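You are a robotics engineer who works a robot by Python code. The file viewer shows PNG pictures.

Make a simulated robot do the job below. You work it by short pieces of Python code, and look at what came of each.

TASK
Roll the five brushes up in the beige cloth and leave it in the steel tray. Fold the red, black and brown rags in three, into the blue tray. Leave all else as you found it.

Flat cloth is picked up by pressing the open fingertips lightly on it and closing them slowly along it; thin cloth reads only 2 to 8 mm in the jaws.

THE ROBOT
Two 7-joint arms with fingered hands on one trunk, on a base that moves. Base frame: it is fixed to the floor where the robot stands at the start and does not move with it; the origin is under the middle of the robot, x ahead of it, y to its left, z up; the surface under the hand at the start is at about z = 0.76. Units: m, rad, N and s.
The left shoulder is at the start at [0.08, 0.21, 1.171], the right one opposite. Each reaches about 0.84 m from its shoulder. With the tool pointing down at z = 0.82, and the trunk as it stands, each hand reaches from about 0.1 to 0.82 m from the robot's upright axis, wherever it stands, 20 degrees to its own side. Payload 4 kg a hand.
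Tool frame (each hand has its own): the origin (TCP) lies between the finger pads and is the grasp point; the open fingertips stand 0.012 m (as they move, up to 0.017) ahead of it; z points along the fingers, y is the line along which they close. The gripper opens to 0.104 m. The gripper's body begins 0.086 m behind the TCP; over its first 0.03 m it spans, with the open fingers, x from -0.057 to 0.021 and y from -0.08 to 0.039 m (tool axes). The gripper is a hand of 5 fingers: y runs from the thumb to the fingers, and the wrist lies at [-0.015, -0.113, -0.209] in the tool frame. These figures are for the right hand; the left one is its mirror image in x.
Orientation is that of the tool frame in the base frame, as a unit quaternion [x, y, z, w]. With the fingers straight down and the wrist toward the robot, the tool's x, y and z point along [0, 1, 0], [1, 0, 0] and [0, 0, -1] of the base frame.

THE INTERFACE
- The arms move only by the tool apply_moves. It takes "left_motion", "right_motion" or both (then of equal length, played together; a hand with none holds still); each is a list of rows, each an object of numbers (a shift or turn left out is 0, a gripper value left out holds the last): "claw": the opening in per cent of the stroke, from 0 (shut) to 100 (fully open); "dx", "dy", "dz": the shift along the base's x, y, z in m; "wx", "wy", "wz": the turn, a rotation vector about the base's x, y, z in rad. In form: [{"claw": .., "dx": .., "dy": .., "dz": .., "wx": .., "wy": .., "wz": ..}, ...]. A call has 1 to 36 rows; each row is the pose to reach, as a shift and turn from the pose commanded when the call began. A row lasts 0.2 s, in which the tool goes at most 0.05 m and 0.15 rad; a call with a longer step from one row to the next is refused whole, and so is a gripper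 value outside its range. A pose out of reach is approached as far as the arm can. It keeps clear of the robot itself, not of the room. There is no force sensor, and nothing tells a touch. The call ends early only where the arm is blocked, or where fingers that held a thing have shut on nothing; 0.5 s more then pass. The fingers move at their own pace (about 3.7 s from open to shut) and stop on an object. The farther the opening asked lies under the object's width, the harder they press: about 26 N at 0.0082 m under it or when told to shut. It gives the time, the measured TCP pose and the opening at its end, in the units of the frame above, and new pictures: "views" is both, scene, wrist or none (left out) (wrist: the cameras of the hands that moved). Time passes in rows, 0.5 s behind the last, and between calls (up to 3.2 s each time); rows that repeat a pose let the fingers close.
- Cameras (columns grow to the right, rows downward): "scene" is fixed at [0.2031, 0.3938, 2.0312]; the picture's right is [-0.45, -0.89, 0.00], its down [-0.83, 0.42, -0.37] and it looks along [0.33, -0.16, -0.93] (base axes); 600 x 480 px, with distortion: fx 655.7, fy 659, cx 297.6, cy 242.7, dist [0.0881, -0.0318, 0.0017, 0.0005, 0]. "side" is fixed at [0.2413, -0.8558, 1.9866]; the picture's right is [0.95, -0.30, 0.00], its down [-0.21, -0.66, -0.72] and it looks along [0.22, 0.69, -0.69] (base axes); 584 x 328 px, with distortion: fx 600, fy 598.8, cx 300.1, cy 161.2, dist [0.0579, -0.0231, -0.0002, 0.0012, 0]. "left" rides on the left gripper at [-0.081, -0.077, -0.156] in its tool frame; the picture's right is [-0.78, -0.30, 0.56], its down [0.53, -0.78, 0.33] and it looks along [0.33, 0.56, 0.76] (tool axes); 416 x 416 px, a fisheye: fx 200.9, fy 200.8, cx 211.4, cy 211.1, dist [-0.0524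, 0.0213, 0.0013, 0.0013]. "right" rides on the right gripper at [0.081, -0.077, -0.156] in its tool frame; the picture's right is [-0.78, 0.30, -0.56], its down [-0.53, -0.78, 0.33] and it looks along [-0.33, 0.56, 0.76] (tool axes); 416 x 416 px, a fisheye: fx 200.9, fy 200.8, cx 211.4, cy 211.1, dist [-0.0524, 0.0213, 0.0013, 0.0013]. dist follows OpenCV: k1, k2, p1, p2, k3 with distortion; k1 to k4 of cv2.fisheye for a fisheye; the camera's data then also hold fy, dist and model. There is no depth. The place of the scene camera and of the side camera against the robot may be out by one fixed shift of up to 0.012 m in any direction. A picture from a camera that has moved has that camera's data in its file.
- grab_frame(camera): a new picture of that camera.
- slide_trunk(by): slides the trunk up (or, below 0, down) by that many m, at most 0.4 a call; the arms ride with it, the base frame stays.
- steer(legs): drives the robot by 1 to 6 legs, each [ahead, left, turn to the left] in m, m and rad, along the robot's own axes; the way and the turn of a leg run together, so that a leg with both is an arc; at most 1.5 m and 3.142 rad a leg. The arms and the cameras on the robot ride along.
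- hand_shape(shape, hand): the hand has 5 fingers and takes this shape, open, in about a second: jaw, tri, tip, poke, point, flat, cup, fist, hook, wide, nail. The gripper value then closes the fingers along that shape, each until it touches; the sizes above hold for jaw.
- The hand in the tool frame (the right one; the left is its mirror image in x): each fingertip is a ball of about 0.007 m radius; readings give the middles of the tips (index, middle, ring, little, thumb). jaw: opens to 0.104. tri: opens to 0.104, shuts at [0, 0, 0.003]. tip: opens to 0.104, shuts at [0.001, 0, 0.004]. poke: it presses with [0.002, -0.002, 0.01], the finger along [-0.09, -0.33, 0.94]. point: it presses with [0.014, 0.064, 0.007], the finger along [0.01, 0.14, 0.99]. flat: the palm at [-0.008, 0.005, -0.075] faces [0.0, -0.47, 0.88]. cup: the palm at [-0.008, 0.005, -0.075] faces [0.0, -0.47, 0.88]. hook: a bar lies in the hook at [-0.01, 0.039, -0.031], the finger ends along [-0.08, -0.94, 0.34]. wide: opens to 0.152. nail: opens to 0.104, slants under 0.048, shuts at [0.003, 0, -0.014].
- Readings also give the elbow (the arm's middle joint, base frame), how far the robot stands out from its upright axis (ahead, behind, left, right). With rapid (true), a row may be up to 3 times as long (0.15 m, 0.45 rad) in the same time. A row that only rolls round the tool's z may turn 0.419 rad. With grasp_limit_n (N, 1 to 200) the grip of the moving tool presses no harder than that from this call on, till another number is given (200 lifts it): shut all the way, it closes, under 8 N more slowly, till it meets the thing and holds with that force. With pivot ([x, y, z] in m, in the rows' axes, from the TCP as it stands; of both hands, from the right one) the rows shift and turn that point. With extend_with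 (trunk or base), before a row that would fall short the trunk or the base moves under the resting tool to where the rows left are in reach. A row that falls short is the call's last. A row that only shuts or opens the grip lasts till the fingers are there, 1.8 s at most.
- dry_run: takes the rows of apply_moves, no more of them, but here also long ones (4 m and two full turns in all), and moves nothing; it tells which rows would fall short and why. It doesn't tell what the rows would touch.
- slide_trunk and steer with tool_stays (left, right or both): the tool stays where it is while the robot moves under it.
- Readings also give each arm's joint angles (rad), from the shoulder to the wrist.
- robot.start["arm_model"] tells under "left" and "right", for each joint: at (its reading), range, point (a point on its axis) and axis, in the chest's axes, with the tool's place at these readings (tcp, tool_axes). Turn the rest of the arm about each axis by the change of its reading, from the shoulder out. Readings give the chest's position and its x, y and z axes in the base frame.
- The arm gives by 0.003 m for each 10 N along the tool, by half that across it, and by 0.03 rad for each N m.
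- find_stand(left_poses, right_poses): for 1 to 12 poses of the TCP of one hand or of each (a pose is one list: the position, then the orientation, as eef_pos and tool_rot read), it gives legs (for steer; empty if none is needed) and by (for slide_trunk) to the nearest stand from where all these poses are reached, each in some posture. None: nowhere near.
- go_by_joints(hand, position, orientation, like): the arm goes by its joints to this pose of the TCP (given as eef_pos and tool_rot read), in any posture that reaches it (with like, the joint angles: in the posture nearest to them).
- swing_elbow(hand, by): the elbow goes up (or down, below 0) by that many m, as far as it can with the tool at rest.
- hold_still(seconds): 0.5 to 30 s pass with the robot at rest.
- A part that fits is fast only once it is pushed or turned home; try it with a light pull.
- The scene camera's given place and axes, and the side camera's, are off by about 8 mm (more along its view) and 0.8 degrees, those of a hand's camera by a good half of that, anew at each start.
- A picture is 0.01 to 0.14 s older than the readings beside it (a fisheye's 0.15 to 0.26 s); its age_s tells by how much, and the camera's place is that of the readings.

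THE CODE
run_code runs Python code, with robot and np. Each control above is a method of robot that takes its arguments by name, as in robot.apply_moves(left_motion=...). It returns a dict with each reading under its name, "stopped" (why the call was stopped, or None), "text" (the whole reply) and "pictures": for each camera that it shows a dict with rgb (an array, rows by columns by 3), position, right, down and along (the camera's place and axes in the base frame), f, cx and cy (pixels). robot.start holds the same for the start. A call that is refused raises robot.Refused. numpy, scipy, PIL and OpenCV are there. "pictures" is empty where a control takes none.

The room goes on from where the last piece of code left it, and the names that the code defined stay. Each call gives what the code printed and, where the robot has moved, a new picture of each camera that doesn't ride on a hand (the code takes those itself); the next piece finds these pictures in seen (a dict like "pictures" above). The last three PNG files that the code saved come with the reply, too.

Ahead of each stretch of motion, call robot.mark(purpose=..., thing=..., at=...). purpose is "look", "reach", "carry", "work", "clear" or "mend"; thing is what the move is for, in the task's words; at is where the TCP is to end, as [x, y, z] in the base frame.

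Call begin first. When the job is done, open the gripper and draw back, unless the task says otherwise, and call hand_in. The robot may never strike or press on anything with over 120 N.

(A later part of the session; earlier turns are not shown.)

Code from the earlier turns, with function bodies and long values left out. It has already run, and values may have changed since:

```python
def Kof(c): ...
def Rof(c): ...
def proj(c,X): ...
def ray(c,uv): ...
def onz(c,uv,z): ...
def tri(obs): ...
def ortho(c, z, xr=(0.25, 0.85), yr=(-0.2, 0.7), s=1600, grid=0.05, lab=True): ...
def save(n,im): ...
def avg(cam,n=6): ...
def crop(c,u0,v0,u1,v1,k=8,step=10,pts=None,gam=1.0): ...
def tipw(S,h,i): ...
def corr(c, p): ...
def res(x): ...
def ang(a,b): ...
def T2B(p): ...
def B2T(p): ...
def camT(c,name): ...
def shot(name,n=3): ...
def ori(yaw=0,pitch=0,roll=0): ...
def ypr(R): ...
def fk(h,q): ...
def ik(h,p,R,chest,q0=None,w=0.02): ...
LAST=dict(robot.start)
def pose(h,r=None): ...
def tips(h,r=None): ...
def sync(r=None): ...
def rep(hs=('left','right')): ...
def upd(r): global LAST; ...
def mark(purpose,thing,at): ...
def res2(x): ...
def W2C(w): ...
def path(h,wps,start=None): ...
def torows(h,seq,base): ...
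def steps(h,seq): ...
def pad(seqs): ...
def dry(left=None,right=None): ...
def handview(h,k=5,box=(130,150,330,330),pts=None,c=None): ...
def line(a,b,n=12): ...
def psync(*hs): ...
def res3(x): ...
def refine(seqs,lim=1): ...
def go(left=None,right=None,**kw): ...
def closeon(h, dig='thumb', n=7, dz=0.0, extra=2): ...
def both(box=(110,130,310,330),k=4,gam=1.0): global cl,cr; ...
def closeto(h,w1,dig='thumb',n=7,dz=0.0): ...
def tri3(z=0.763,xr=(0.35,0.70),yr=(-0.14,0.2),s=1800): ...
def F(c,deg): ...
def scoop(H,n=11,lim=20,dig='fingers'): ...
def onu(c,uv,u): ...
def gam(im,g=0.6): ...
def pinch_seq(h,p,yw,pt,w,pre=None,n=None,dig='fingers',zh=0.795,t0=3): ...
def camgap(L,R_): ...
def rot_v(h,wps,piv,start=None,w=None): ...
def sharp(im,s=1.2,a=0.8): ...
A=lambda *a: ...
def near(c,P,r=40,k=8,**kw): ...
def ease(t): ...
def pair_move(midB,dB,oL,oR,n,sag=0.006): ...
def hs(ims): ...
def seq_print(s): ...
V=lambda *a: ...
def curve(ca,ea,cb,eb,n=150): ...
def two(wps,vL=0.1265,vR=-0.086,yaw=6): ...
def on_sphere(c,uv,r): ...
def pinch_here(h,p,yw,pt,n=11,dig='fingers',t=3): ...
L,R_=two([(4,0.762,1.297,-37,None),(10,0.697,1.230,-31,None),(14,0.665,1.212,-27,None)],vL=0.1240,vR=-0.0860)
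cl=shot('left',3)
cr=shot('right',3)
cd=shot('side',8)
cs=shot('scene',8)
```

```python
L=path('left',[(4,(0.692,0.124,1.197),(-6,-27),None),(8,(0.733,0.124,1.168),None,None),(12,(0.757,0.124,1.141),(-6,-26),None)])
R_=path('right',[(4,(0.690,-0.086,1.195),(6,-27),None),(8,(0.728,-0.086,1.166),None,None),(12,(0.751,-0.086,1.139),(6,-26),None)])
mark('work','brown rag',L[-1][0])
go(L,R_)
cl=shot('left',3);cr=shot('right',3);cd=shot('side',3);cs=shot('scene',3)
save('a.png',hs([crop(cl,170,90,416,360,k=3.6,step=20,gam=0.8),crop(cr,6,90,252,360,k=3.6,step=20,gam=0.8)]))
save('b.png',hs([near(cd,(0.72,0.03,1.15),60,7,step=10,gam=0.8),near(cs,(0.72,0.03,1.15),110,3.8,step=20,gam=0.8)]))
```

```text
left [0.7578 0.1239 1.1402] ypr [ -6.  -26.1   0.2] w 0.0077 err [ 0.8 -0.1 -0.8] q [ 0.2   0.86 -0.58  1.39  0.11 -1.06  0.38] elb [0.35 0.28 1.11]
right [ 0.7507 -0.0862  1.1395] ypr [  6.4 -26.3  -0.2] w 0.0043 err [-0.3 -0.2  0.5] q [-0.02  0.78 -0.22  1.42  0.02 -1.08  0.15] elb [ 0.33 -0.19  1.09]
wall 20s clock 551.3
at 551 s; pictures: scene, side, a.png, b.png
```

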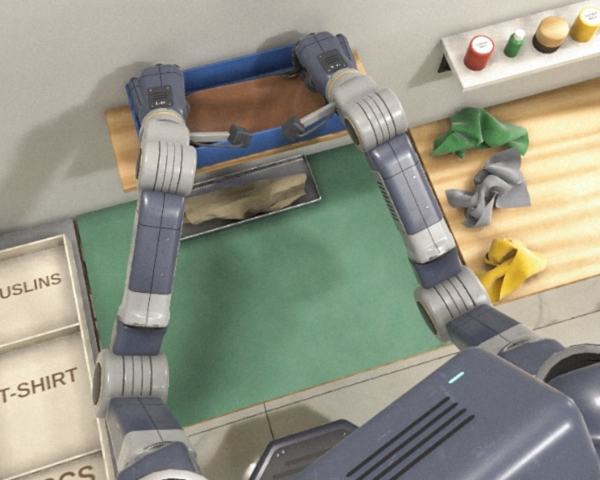

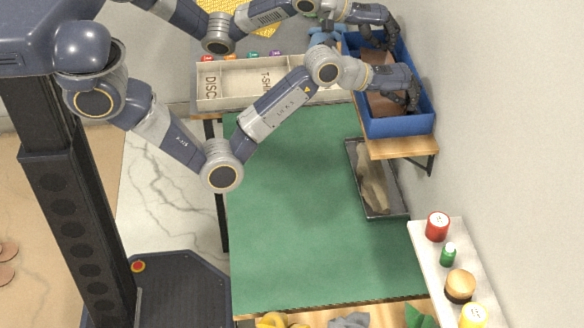

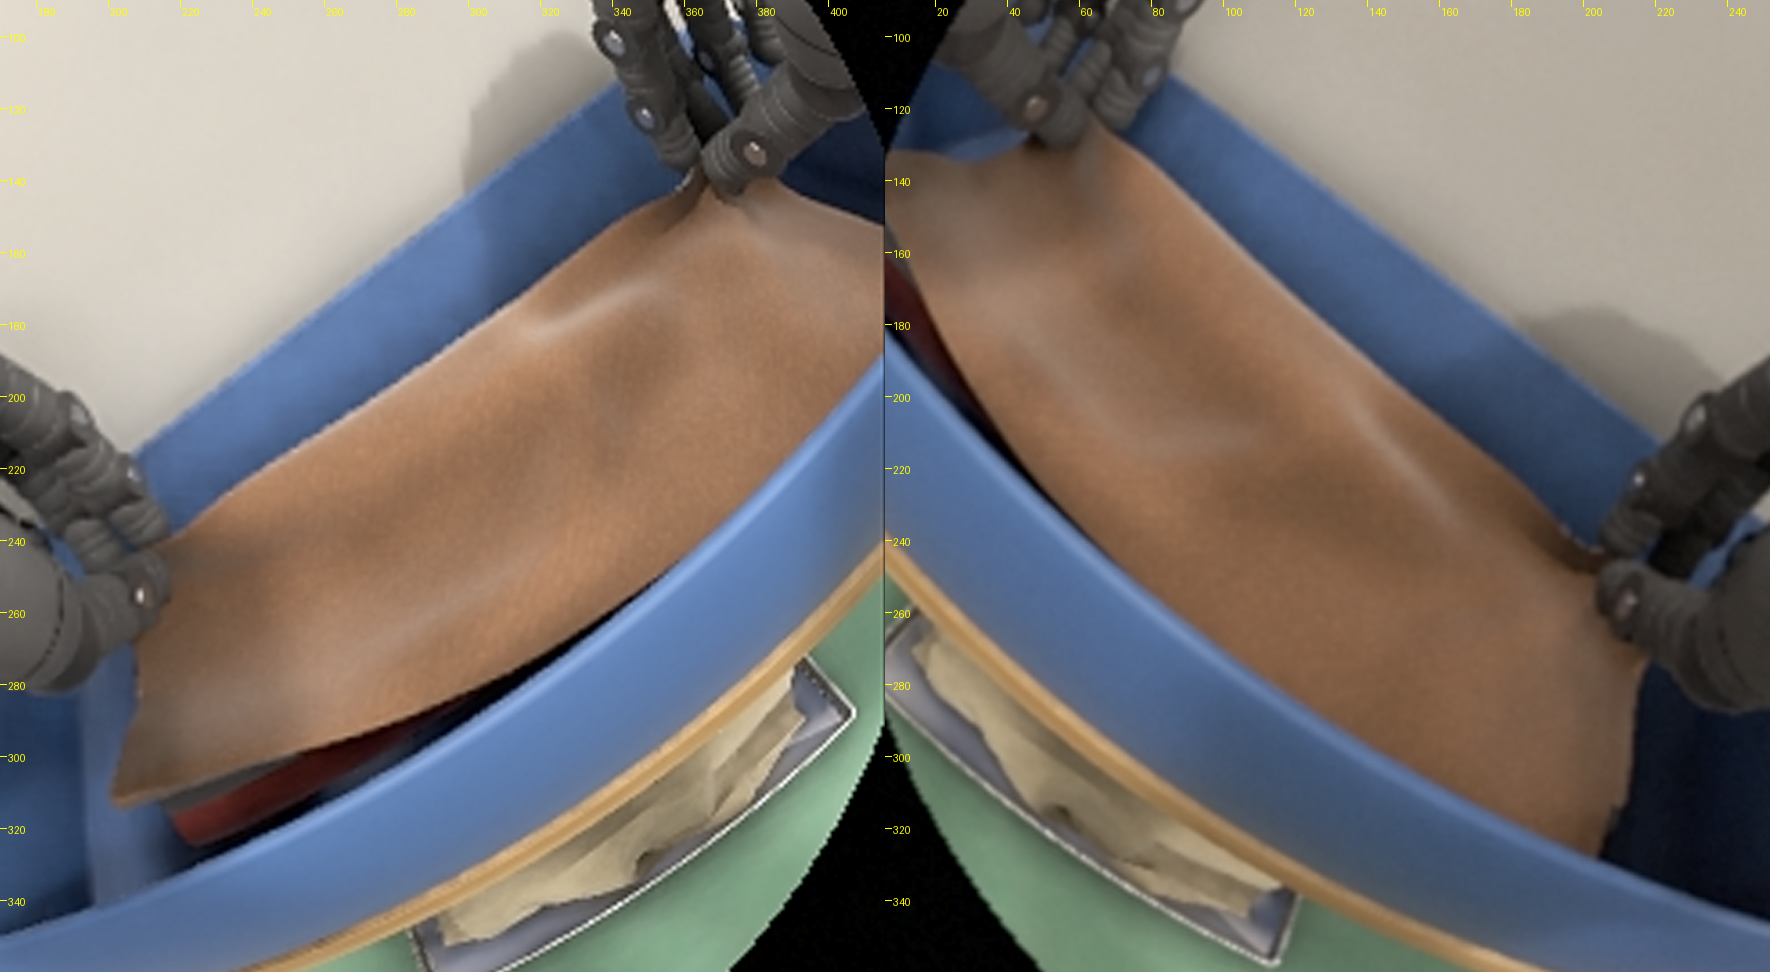

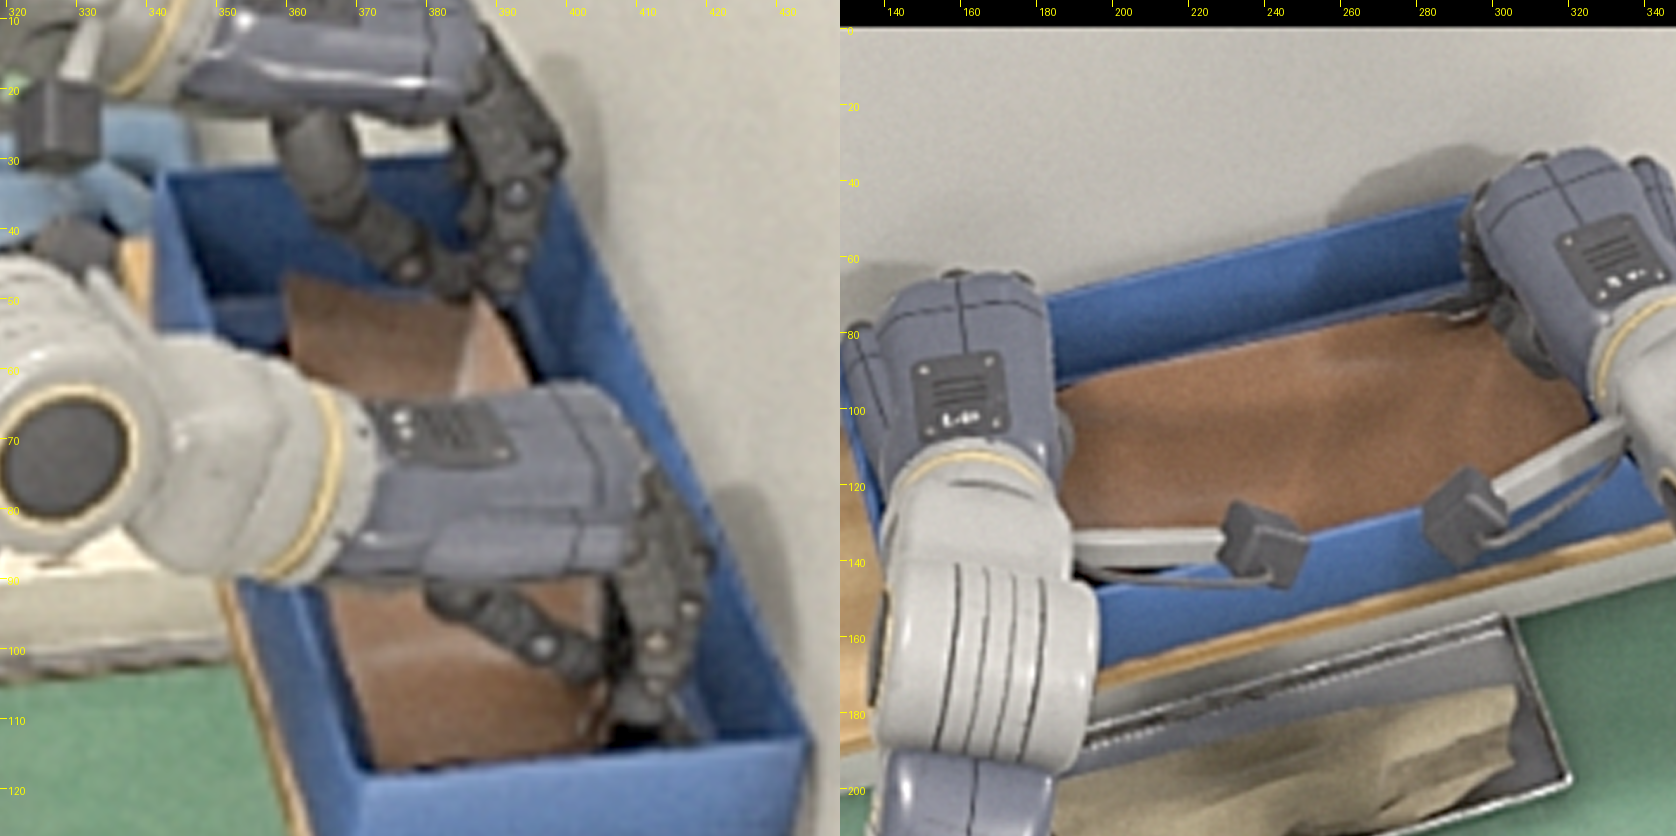

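```python
L=path('left',[(2,(0.757,0.124,1.140),None,None),(5,(0.756,0.124,1.140),None,0.021),(8,(0.754,0.126,1.172),None,None),(11,(0.733,0.131,1.208),(-6,-25),0.03),(17,(0.61,0.15,1.215),(-6,-24),0.045)])
R_=path('right',[(2,(0.757,-0.086,1.139),None,None),(5,(0.757,-0.086,1.139),None,0.021),(8,(0.755,-0.088,1.172),None,None),(11,(0.733,-0.093,1.208),(6,-25),0.03),(17,(0.61,-0.115,1.215),(6,-24),0.045)])
mark('clear','brown rag',L[-1][0])
go(L,R_)
cl=shot('left',5);cr=shot('right',5);cd=shot('side',6);cs=shot('scene',5)
save('a.png',hs([crop(cl,190,110,390,290,k=4.5,step=20,gam=0.8),crop(cr,20,110,220,290,k=4.5,step=20,gam=0.8)]))
save('b.png',hs([near(cd,(0.73,0.02,1.12),55,8,step=10,gam=0.8),near(cs,(0.72,0.03,1.12),110,4,step=20,gam=0.8)]))
```

```text
left [0.6111 0.15   1.2144] ypr [ -5.9 -24.1  -0.1] w 0.0425 err [ 1.1  0.  -0.6] q [ 0.33  0.81 -0.58  2.    0.19 -1.61  0.38] elb [0.33 0.31 1.1 ]
right [ 0.6101 -0.1155  1.2152] ypr [  6.3 -24.   -0.2] w 0.0443 err [ 0.1 -0.5  0.2] q [ 0.03  0.73 -0.2   1.99  0.06 -1.64  0.12] elb [ 0.32 -0.2   1.08]
wall 13s clock 556.0
at 556 s; pictures: scene, side, a.png, b.png
```

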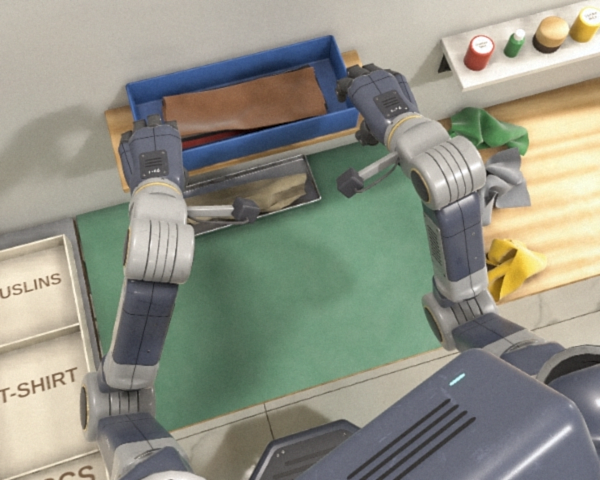

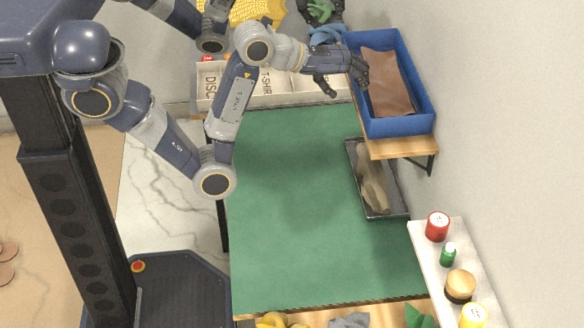

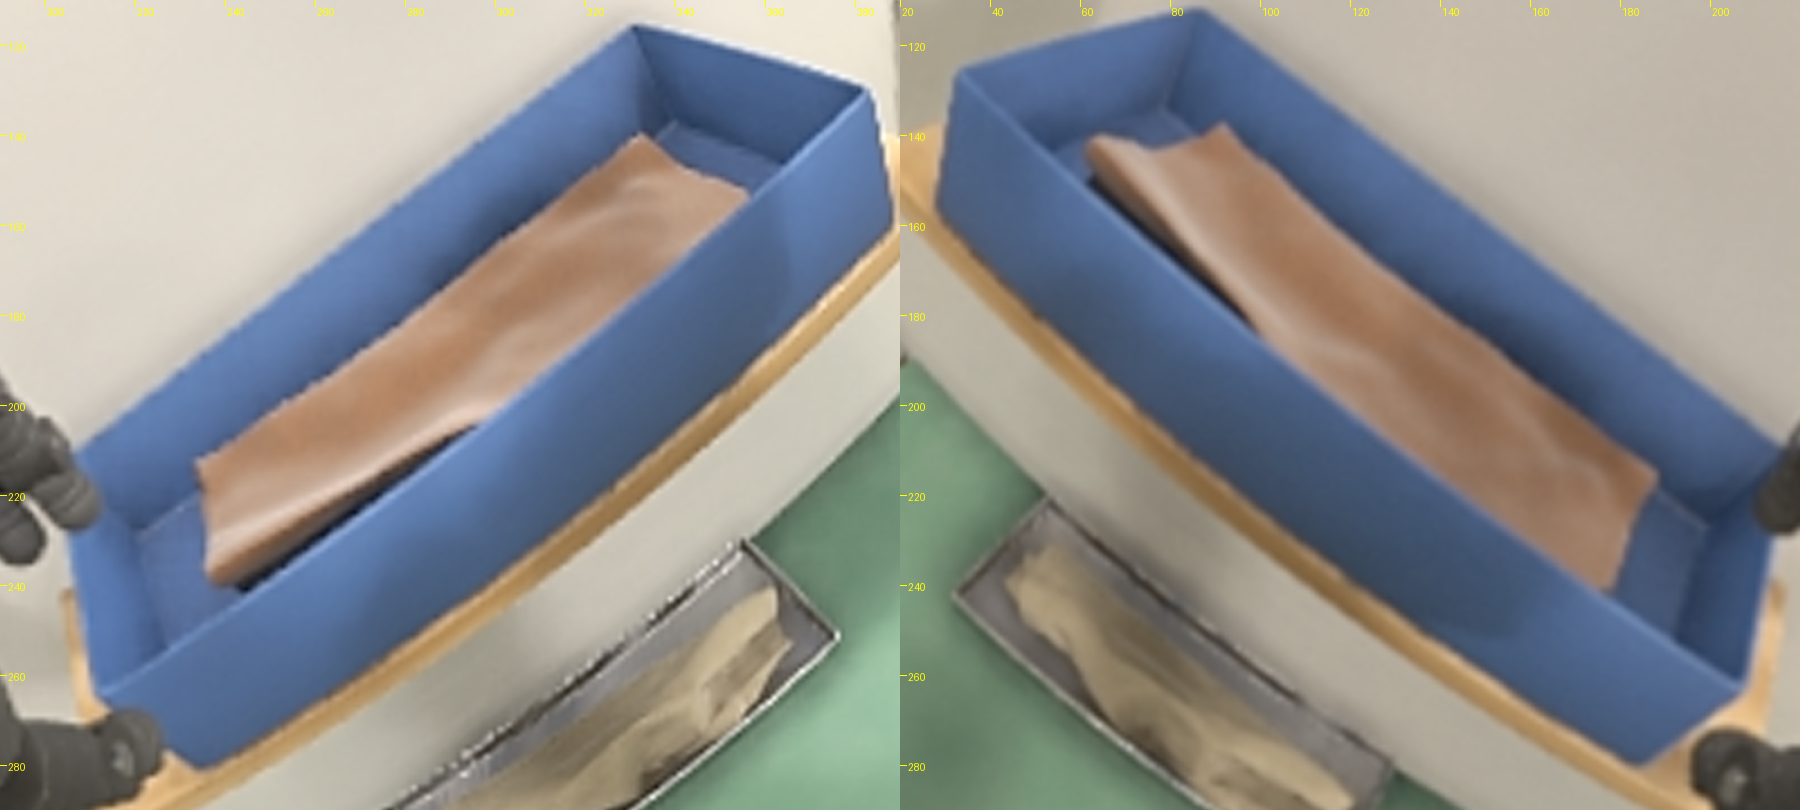

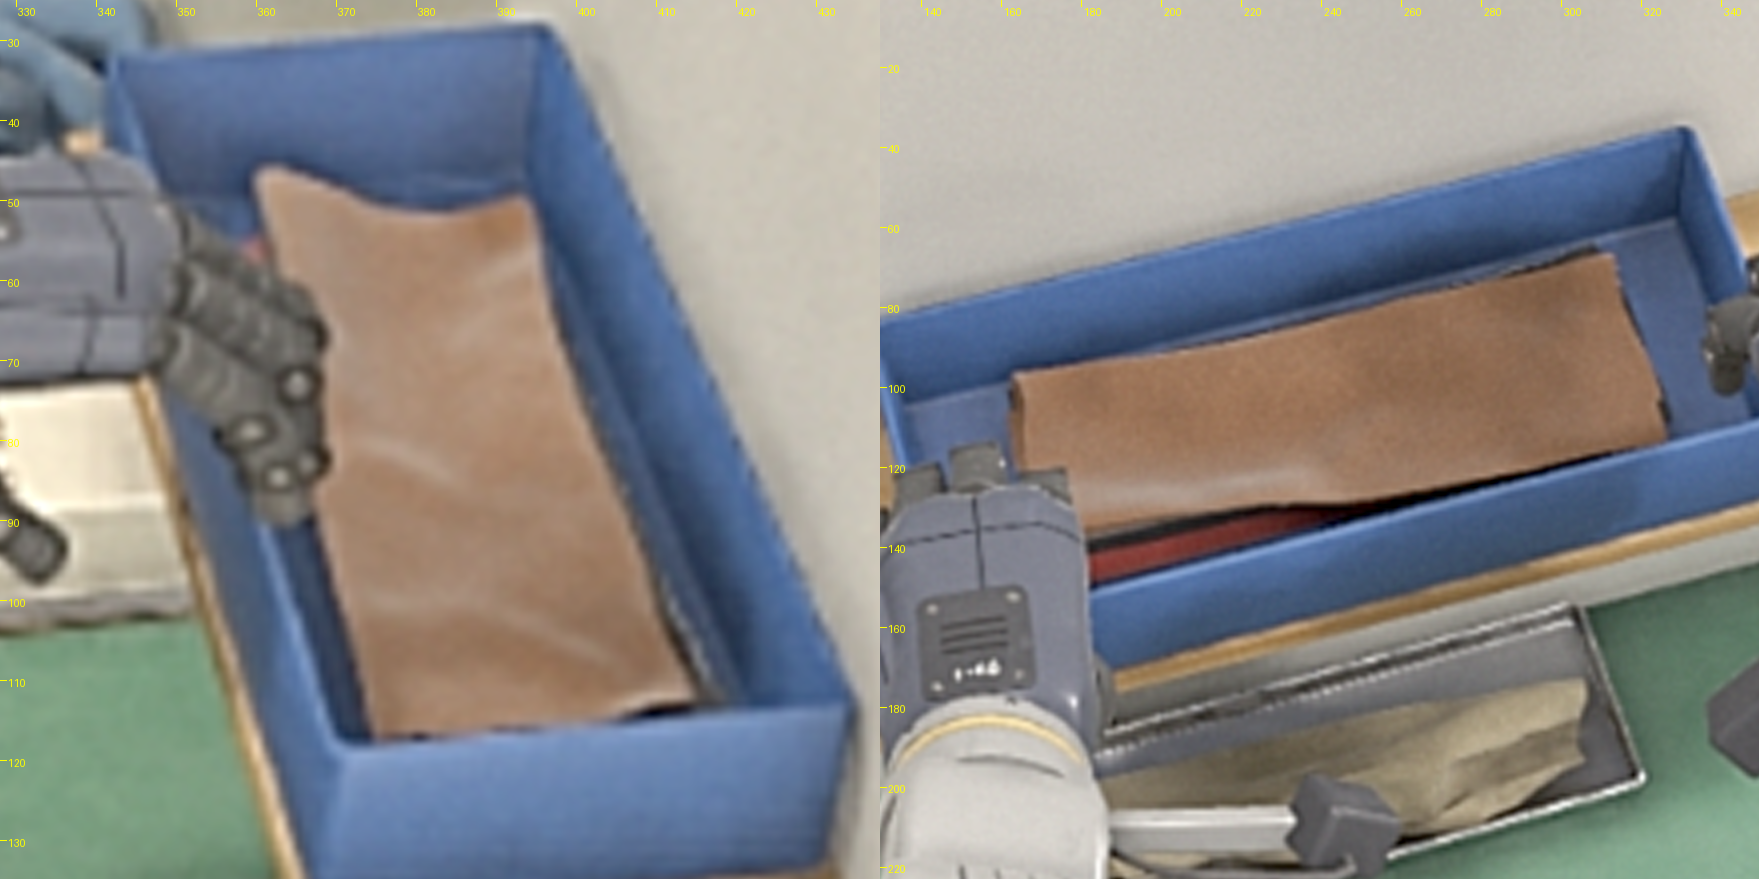

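```python
for n,o in [('FL',[(cl,A(233.5,212.3)),(cr,A(92,137)),(cd,A(393.3,49.3)),(cs,A(163,96))]),('FR',[(cl,A(332.5,139.5)),(cr,A(188.5,215.5)),(cs,A(312.5,66.5)),(cd,A(415,111.5))]),('NL',[(cl,A(236,237)),(cr,A(63,140.5)),(cd,A(360.5,46))]),('NR',[(cs,A(326,113)),(cd,A(374,117))])]:
    print(n,tri(o))
s0=robot.start['pictures']
print(list(s0))
save('a.png',np.hstack([crop(s0['scene']['rgb'],0,0,600,480,k=1.6,step=0),crop(cs['rgb'],0,0,600,480,k=1.6,step=0)]))
save('b.png',np.vstack([crop(s0['side']['rgb'],150,0,584,328,k=2.2,step=0),crop(cd['rgb'],150,0,584,328,k=2.2,step=0)]))
save('c.png',hs([near(cd,(0.74,0.04,0.78),48,9,step=10,gam=0.8),near(cl,(0.74,0.04,0.78),52,8.4,step=10,gam=0.8)]))
```

```text
FL (array([0.7842, 0.1412, 1.1197]), [0.0019, 0.001, 0.0005, 0.0011])
FR (array([ 0.7723, -0.108 ,  1.121 ]), [0.0024, 0.0002, 0.0015, 0.0023])
NL (array([0.7008, 0.1478, 1.1331]), [0.0013, 0.0017, 0.0004])
NR (array([ 0.6827, -0.1054,  1.116 ]), [0.0008, 0.0008])
['scene', 'right', 'left', 'side']
at 556 s; pictures: a.png, b.png, c.png
```

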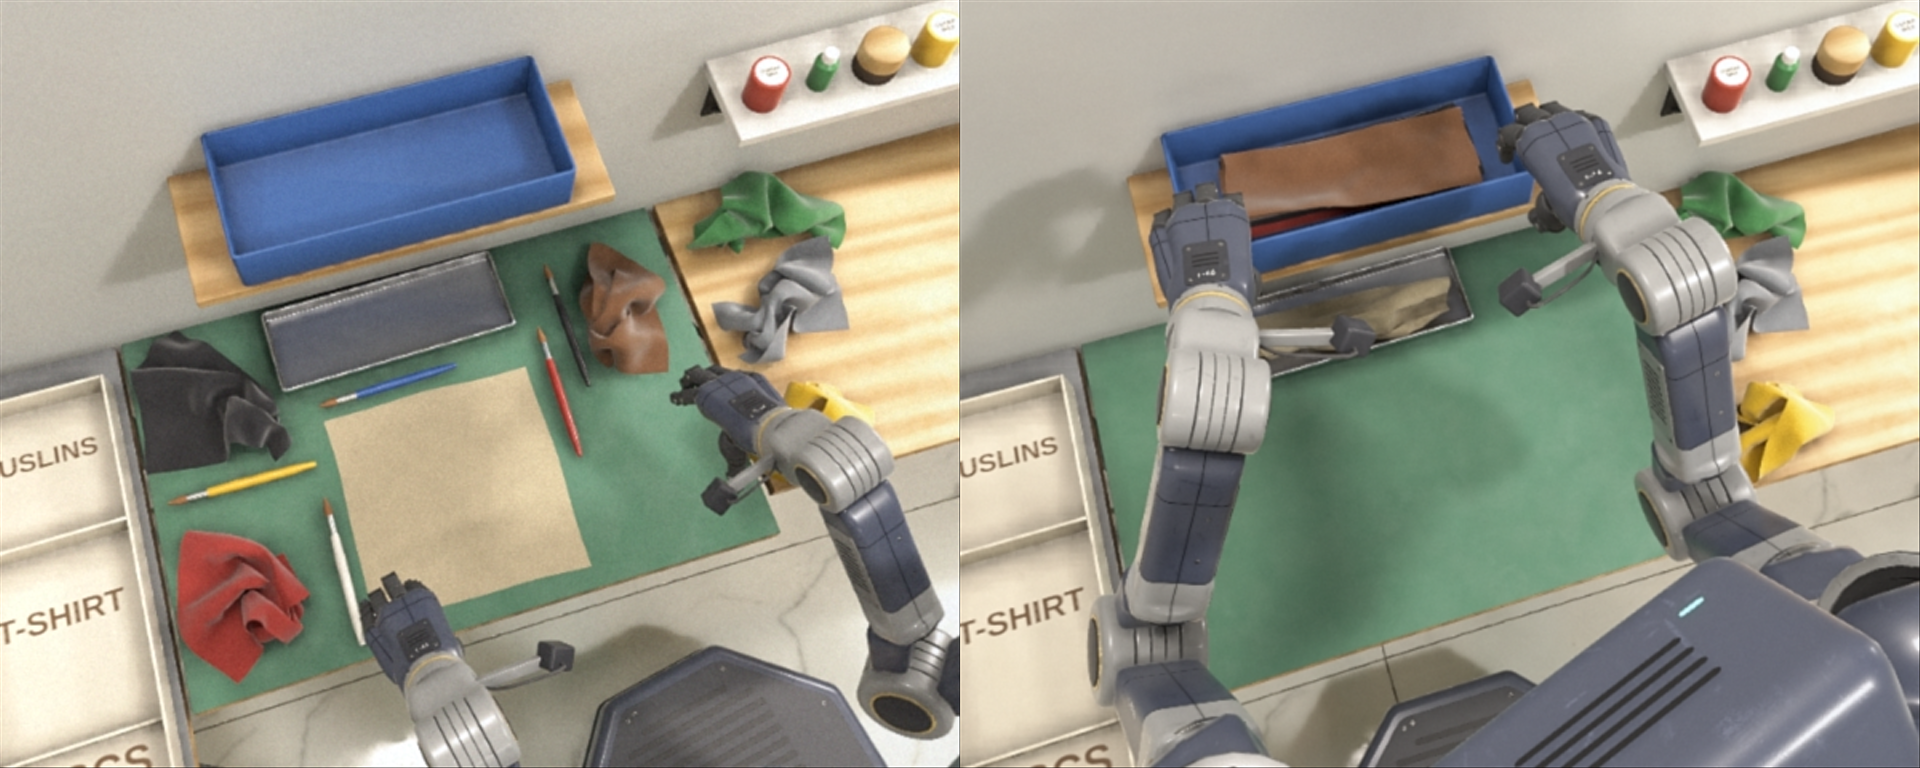

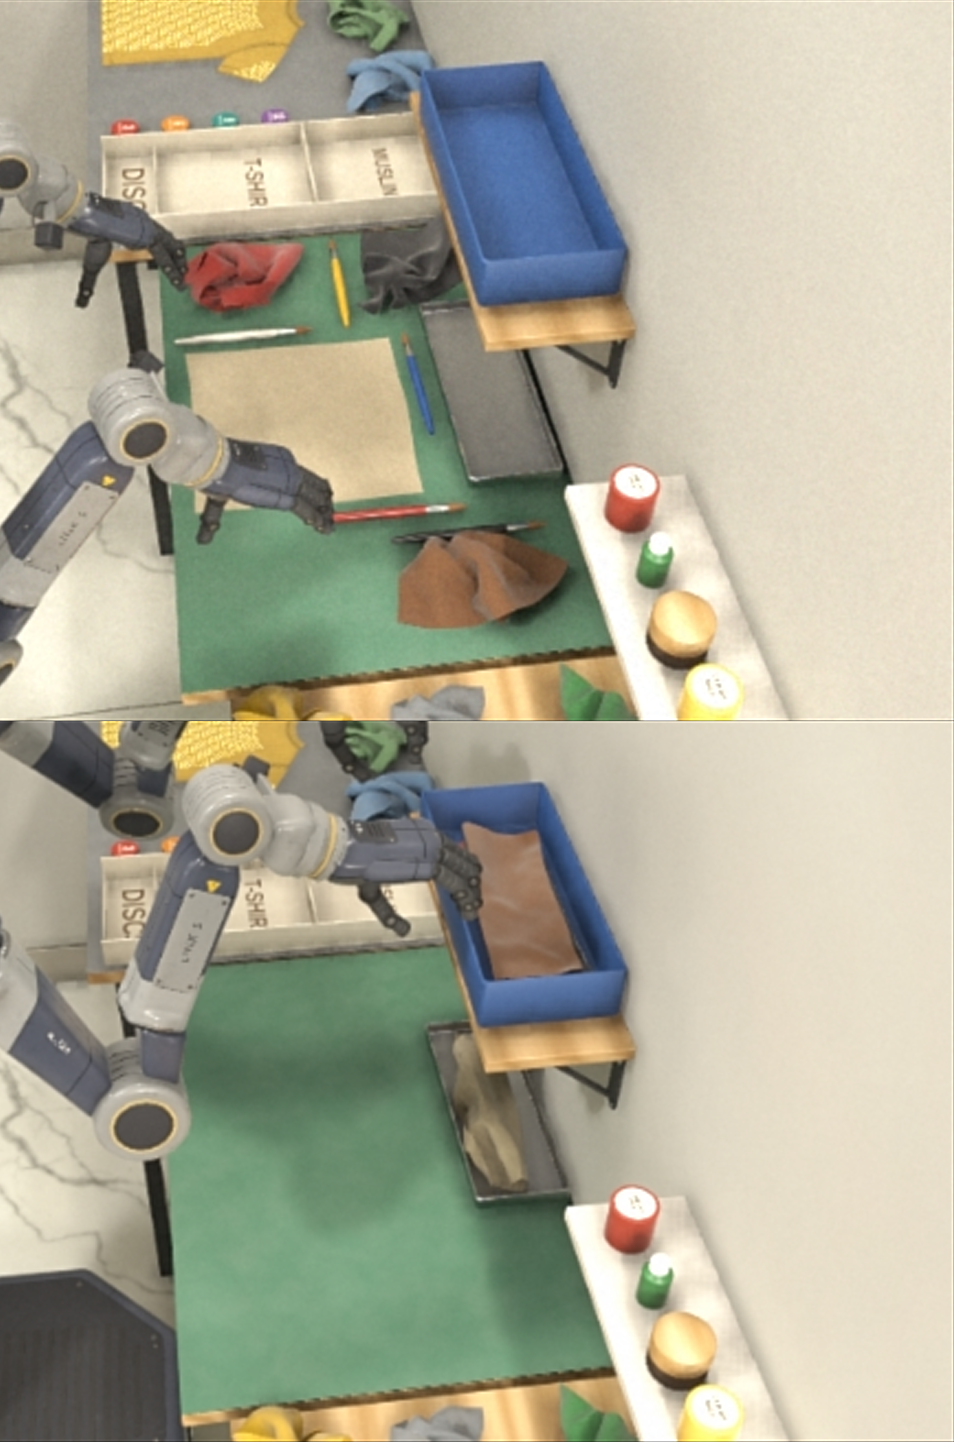

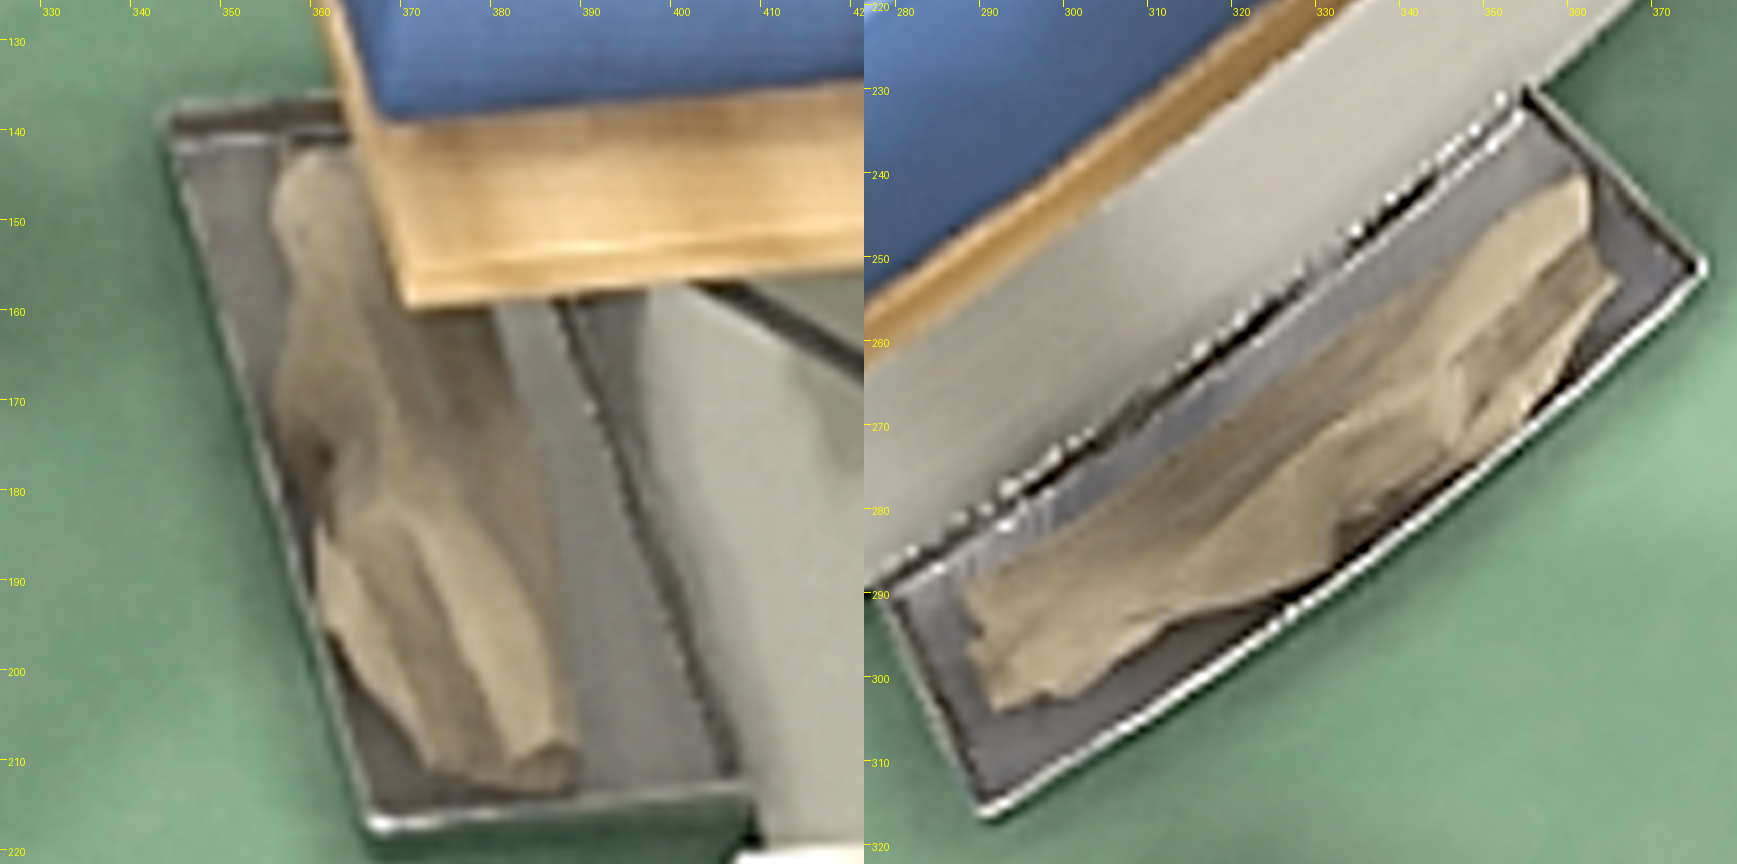

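```python
L=path('left',[(11,(0.48,0.21,1.17),(-6,-24),0.104)])
R_=path('right',[(11,(0.48,-0.17,1.17),(6,-24),0.104)])
mark('clear','hands',L[-1][0])
go(L,R_)
cs=shot('scene',5);cd=shot('side',5)
save('a.png',hs([crop(cs,90,20,400,260,k=3.4,step=0),crop(cd,320,15,450,235,k=3.7,step=0)]))
```

```text
left [0.4805 0.2094 1.1699] ypr [ -5.9 -24.1  -0.1] w 0.0983 err [ 0.5 -0.6 -0.1] q [ 0.62  0.35 -0.57  2.48  0.24 -1.68  0.11] elb [0.2  0.29 1.03]
right [ 0.4797 -0.17    1.1709] ypr [  6.2 -24.1  -0.1] w 0.0989 err [-0.3 -0.   0.9] q [ 0.2   0.31 -0.1   2.47  0.21 -1.71 -0.05] elb [ 0.2  -0.2   1.03]
wall 3s clock 558.5
at 559 s; pictures: scene, side, a.png
```

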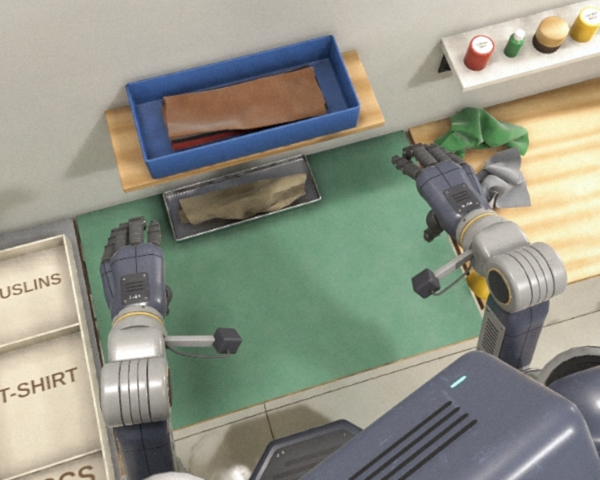

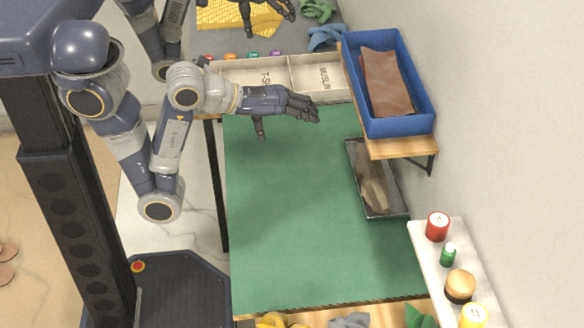

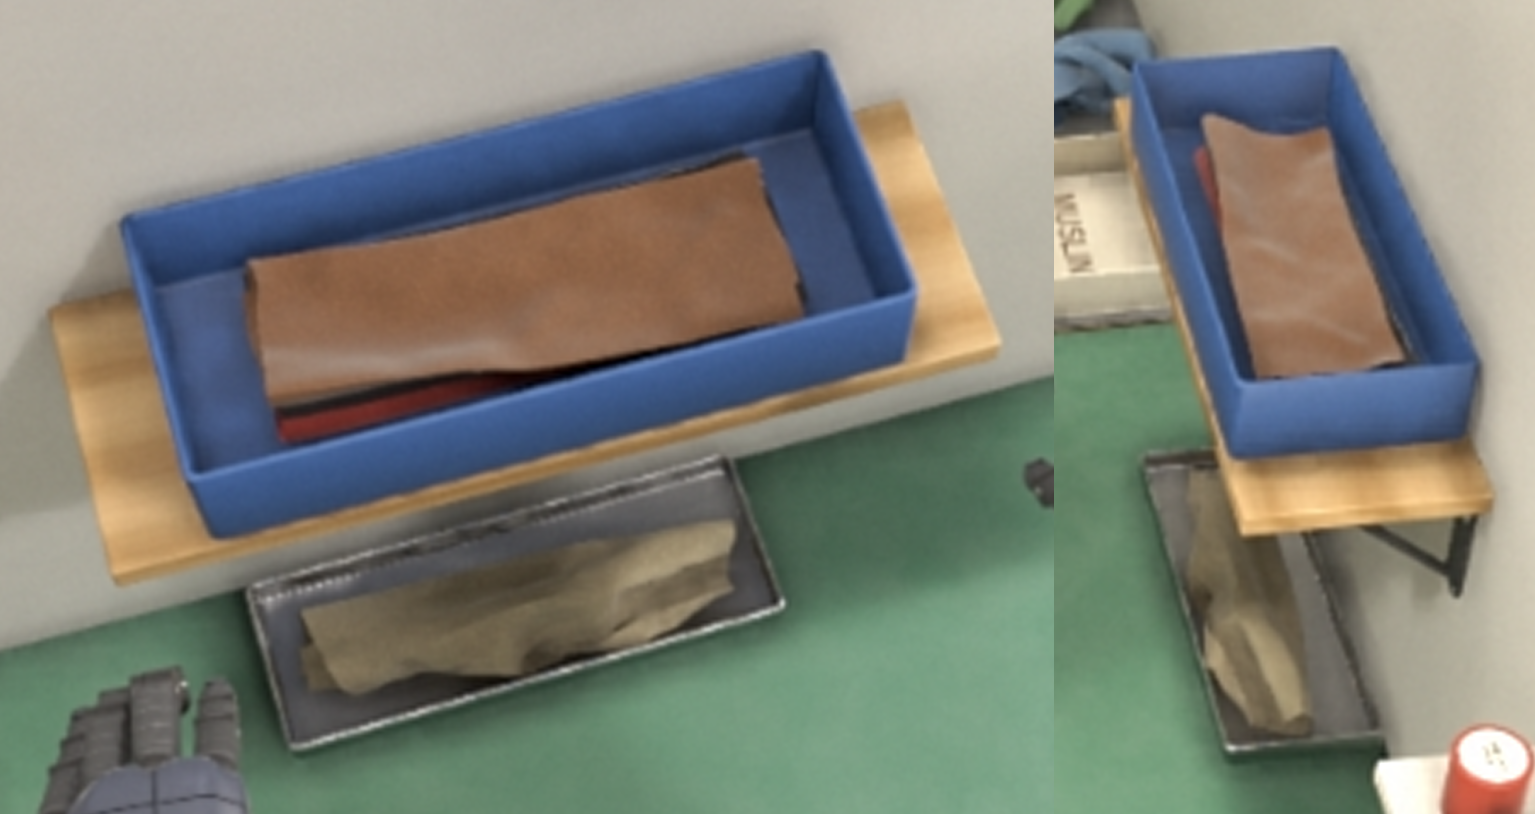

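Request:
hand_in()

```text
Handed in.
```

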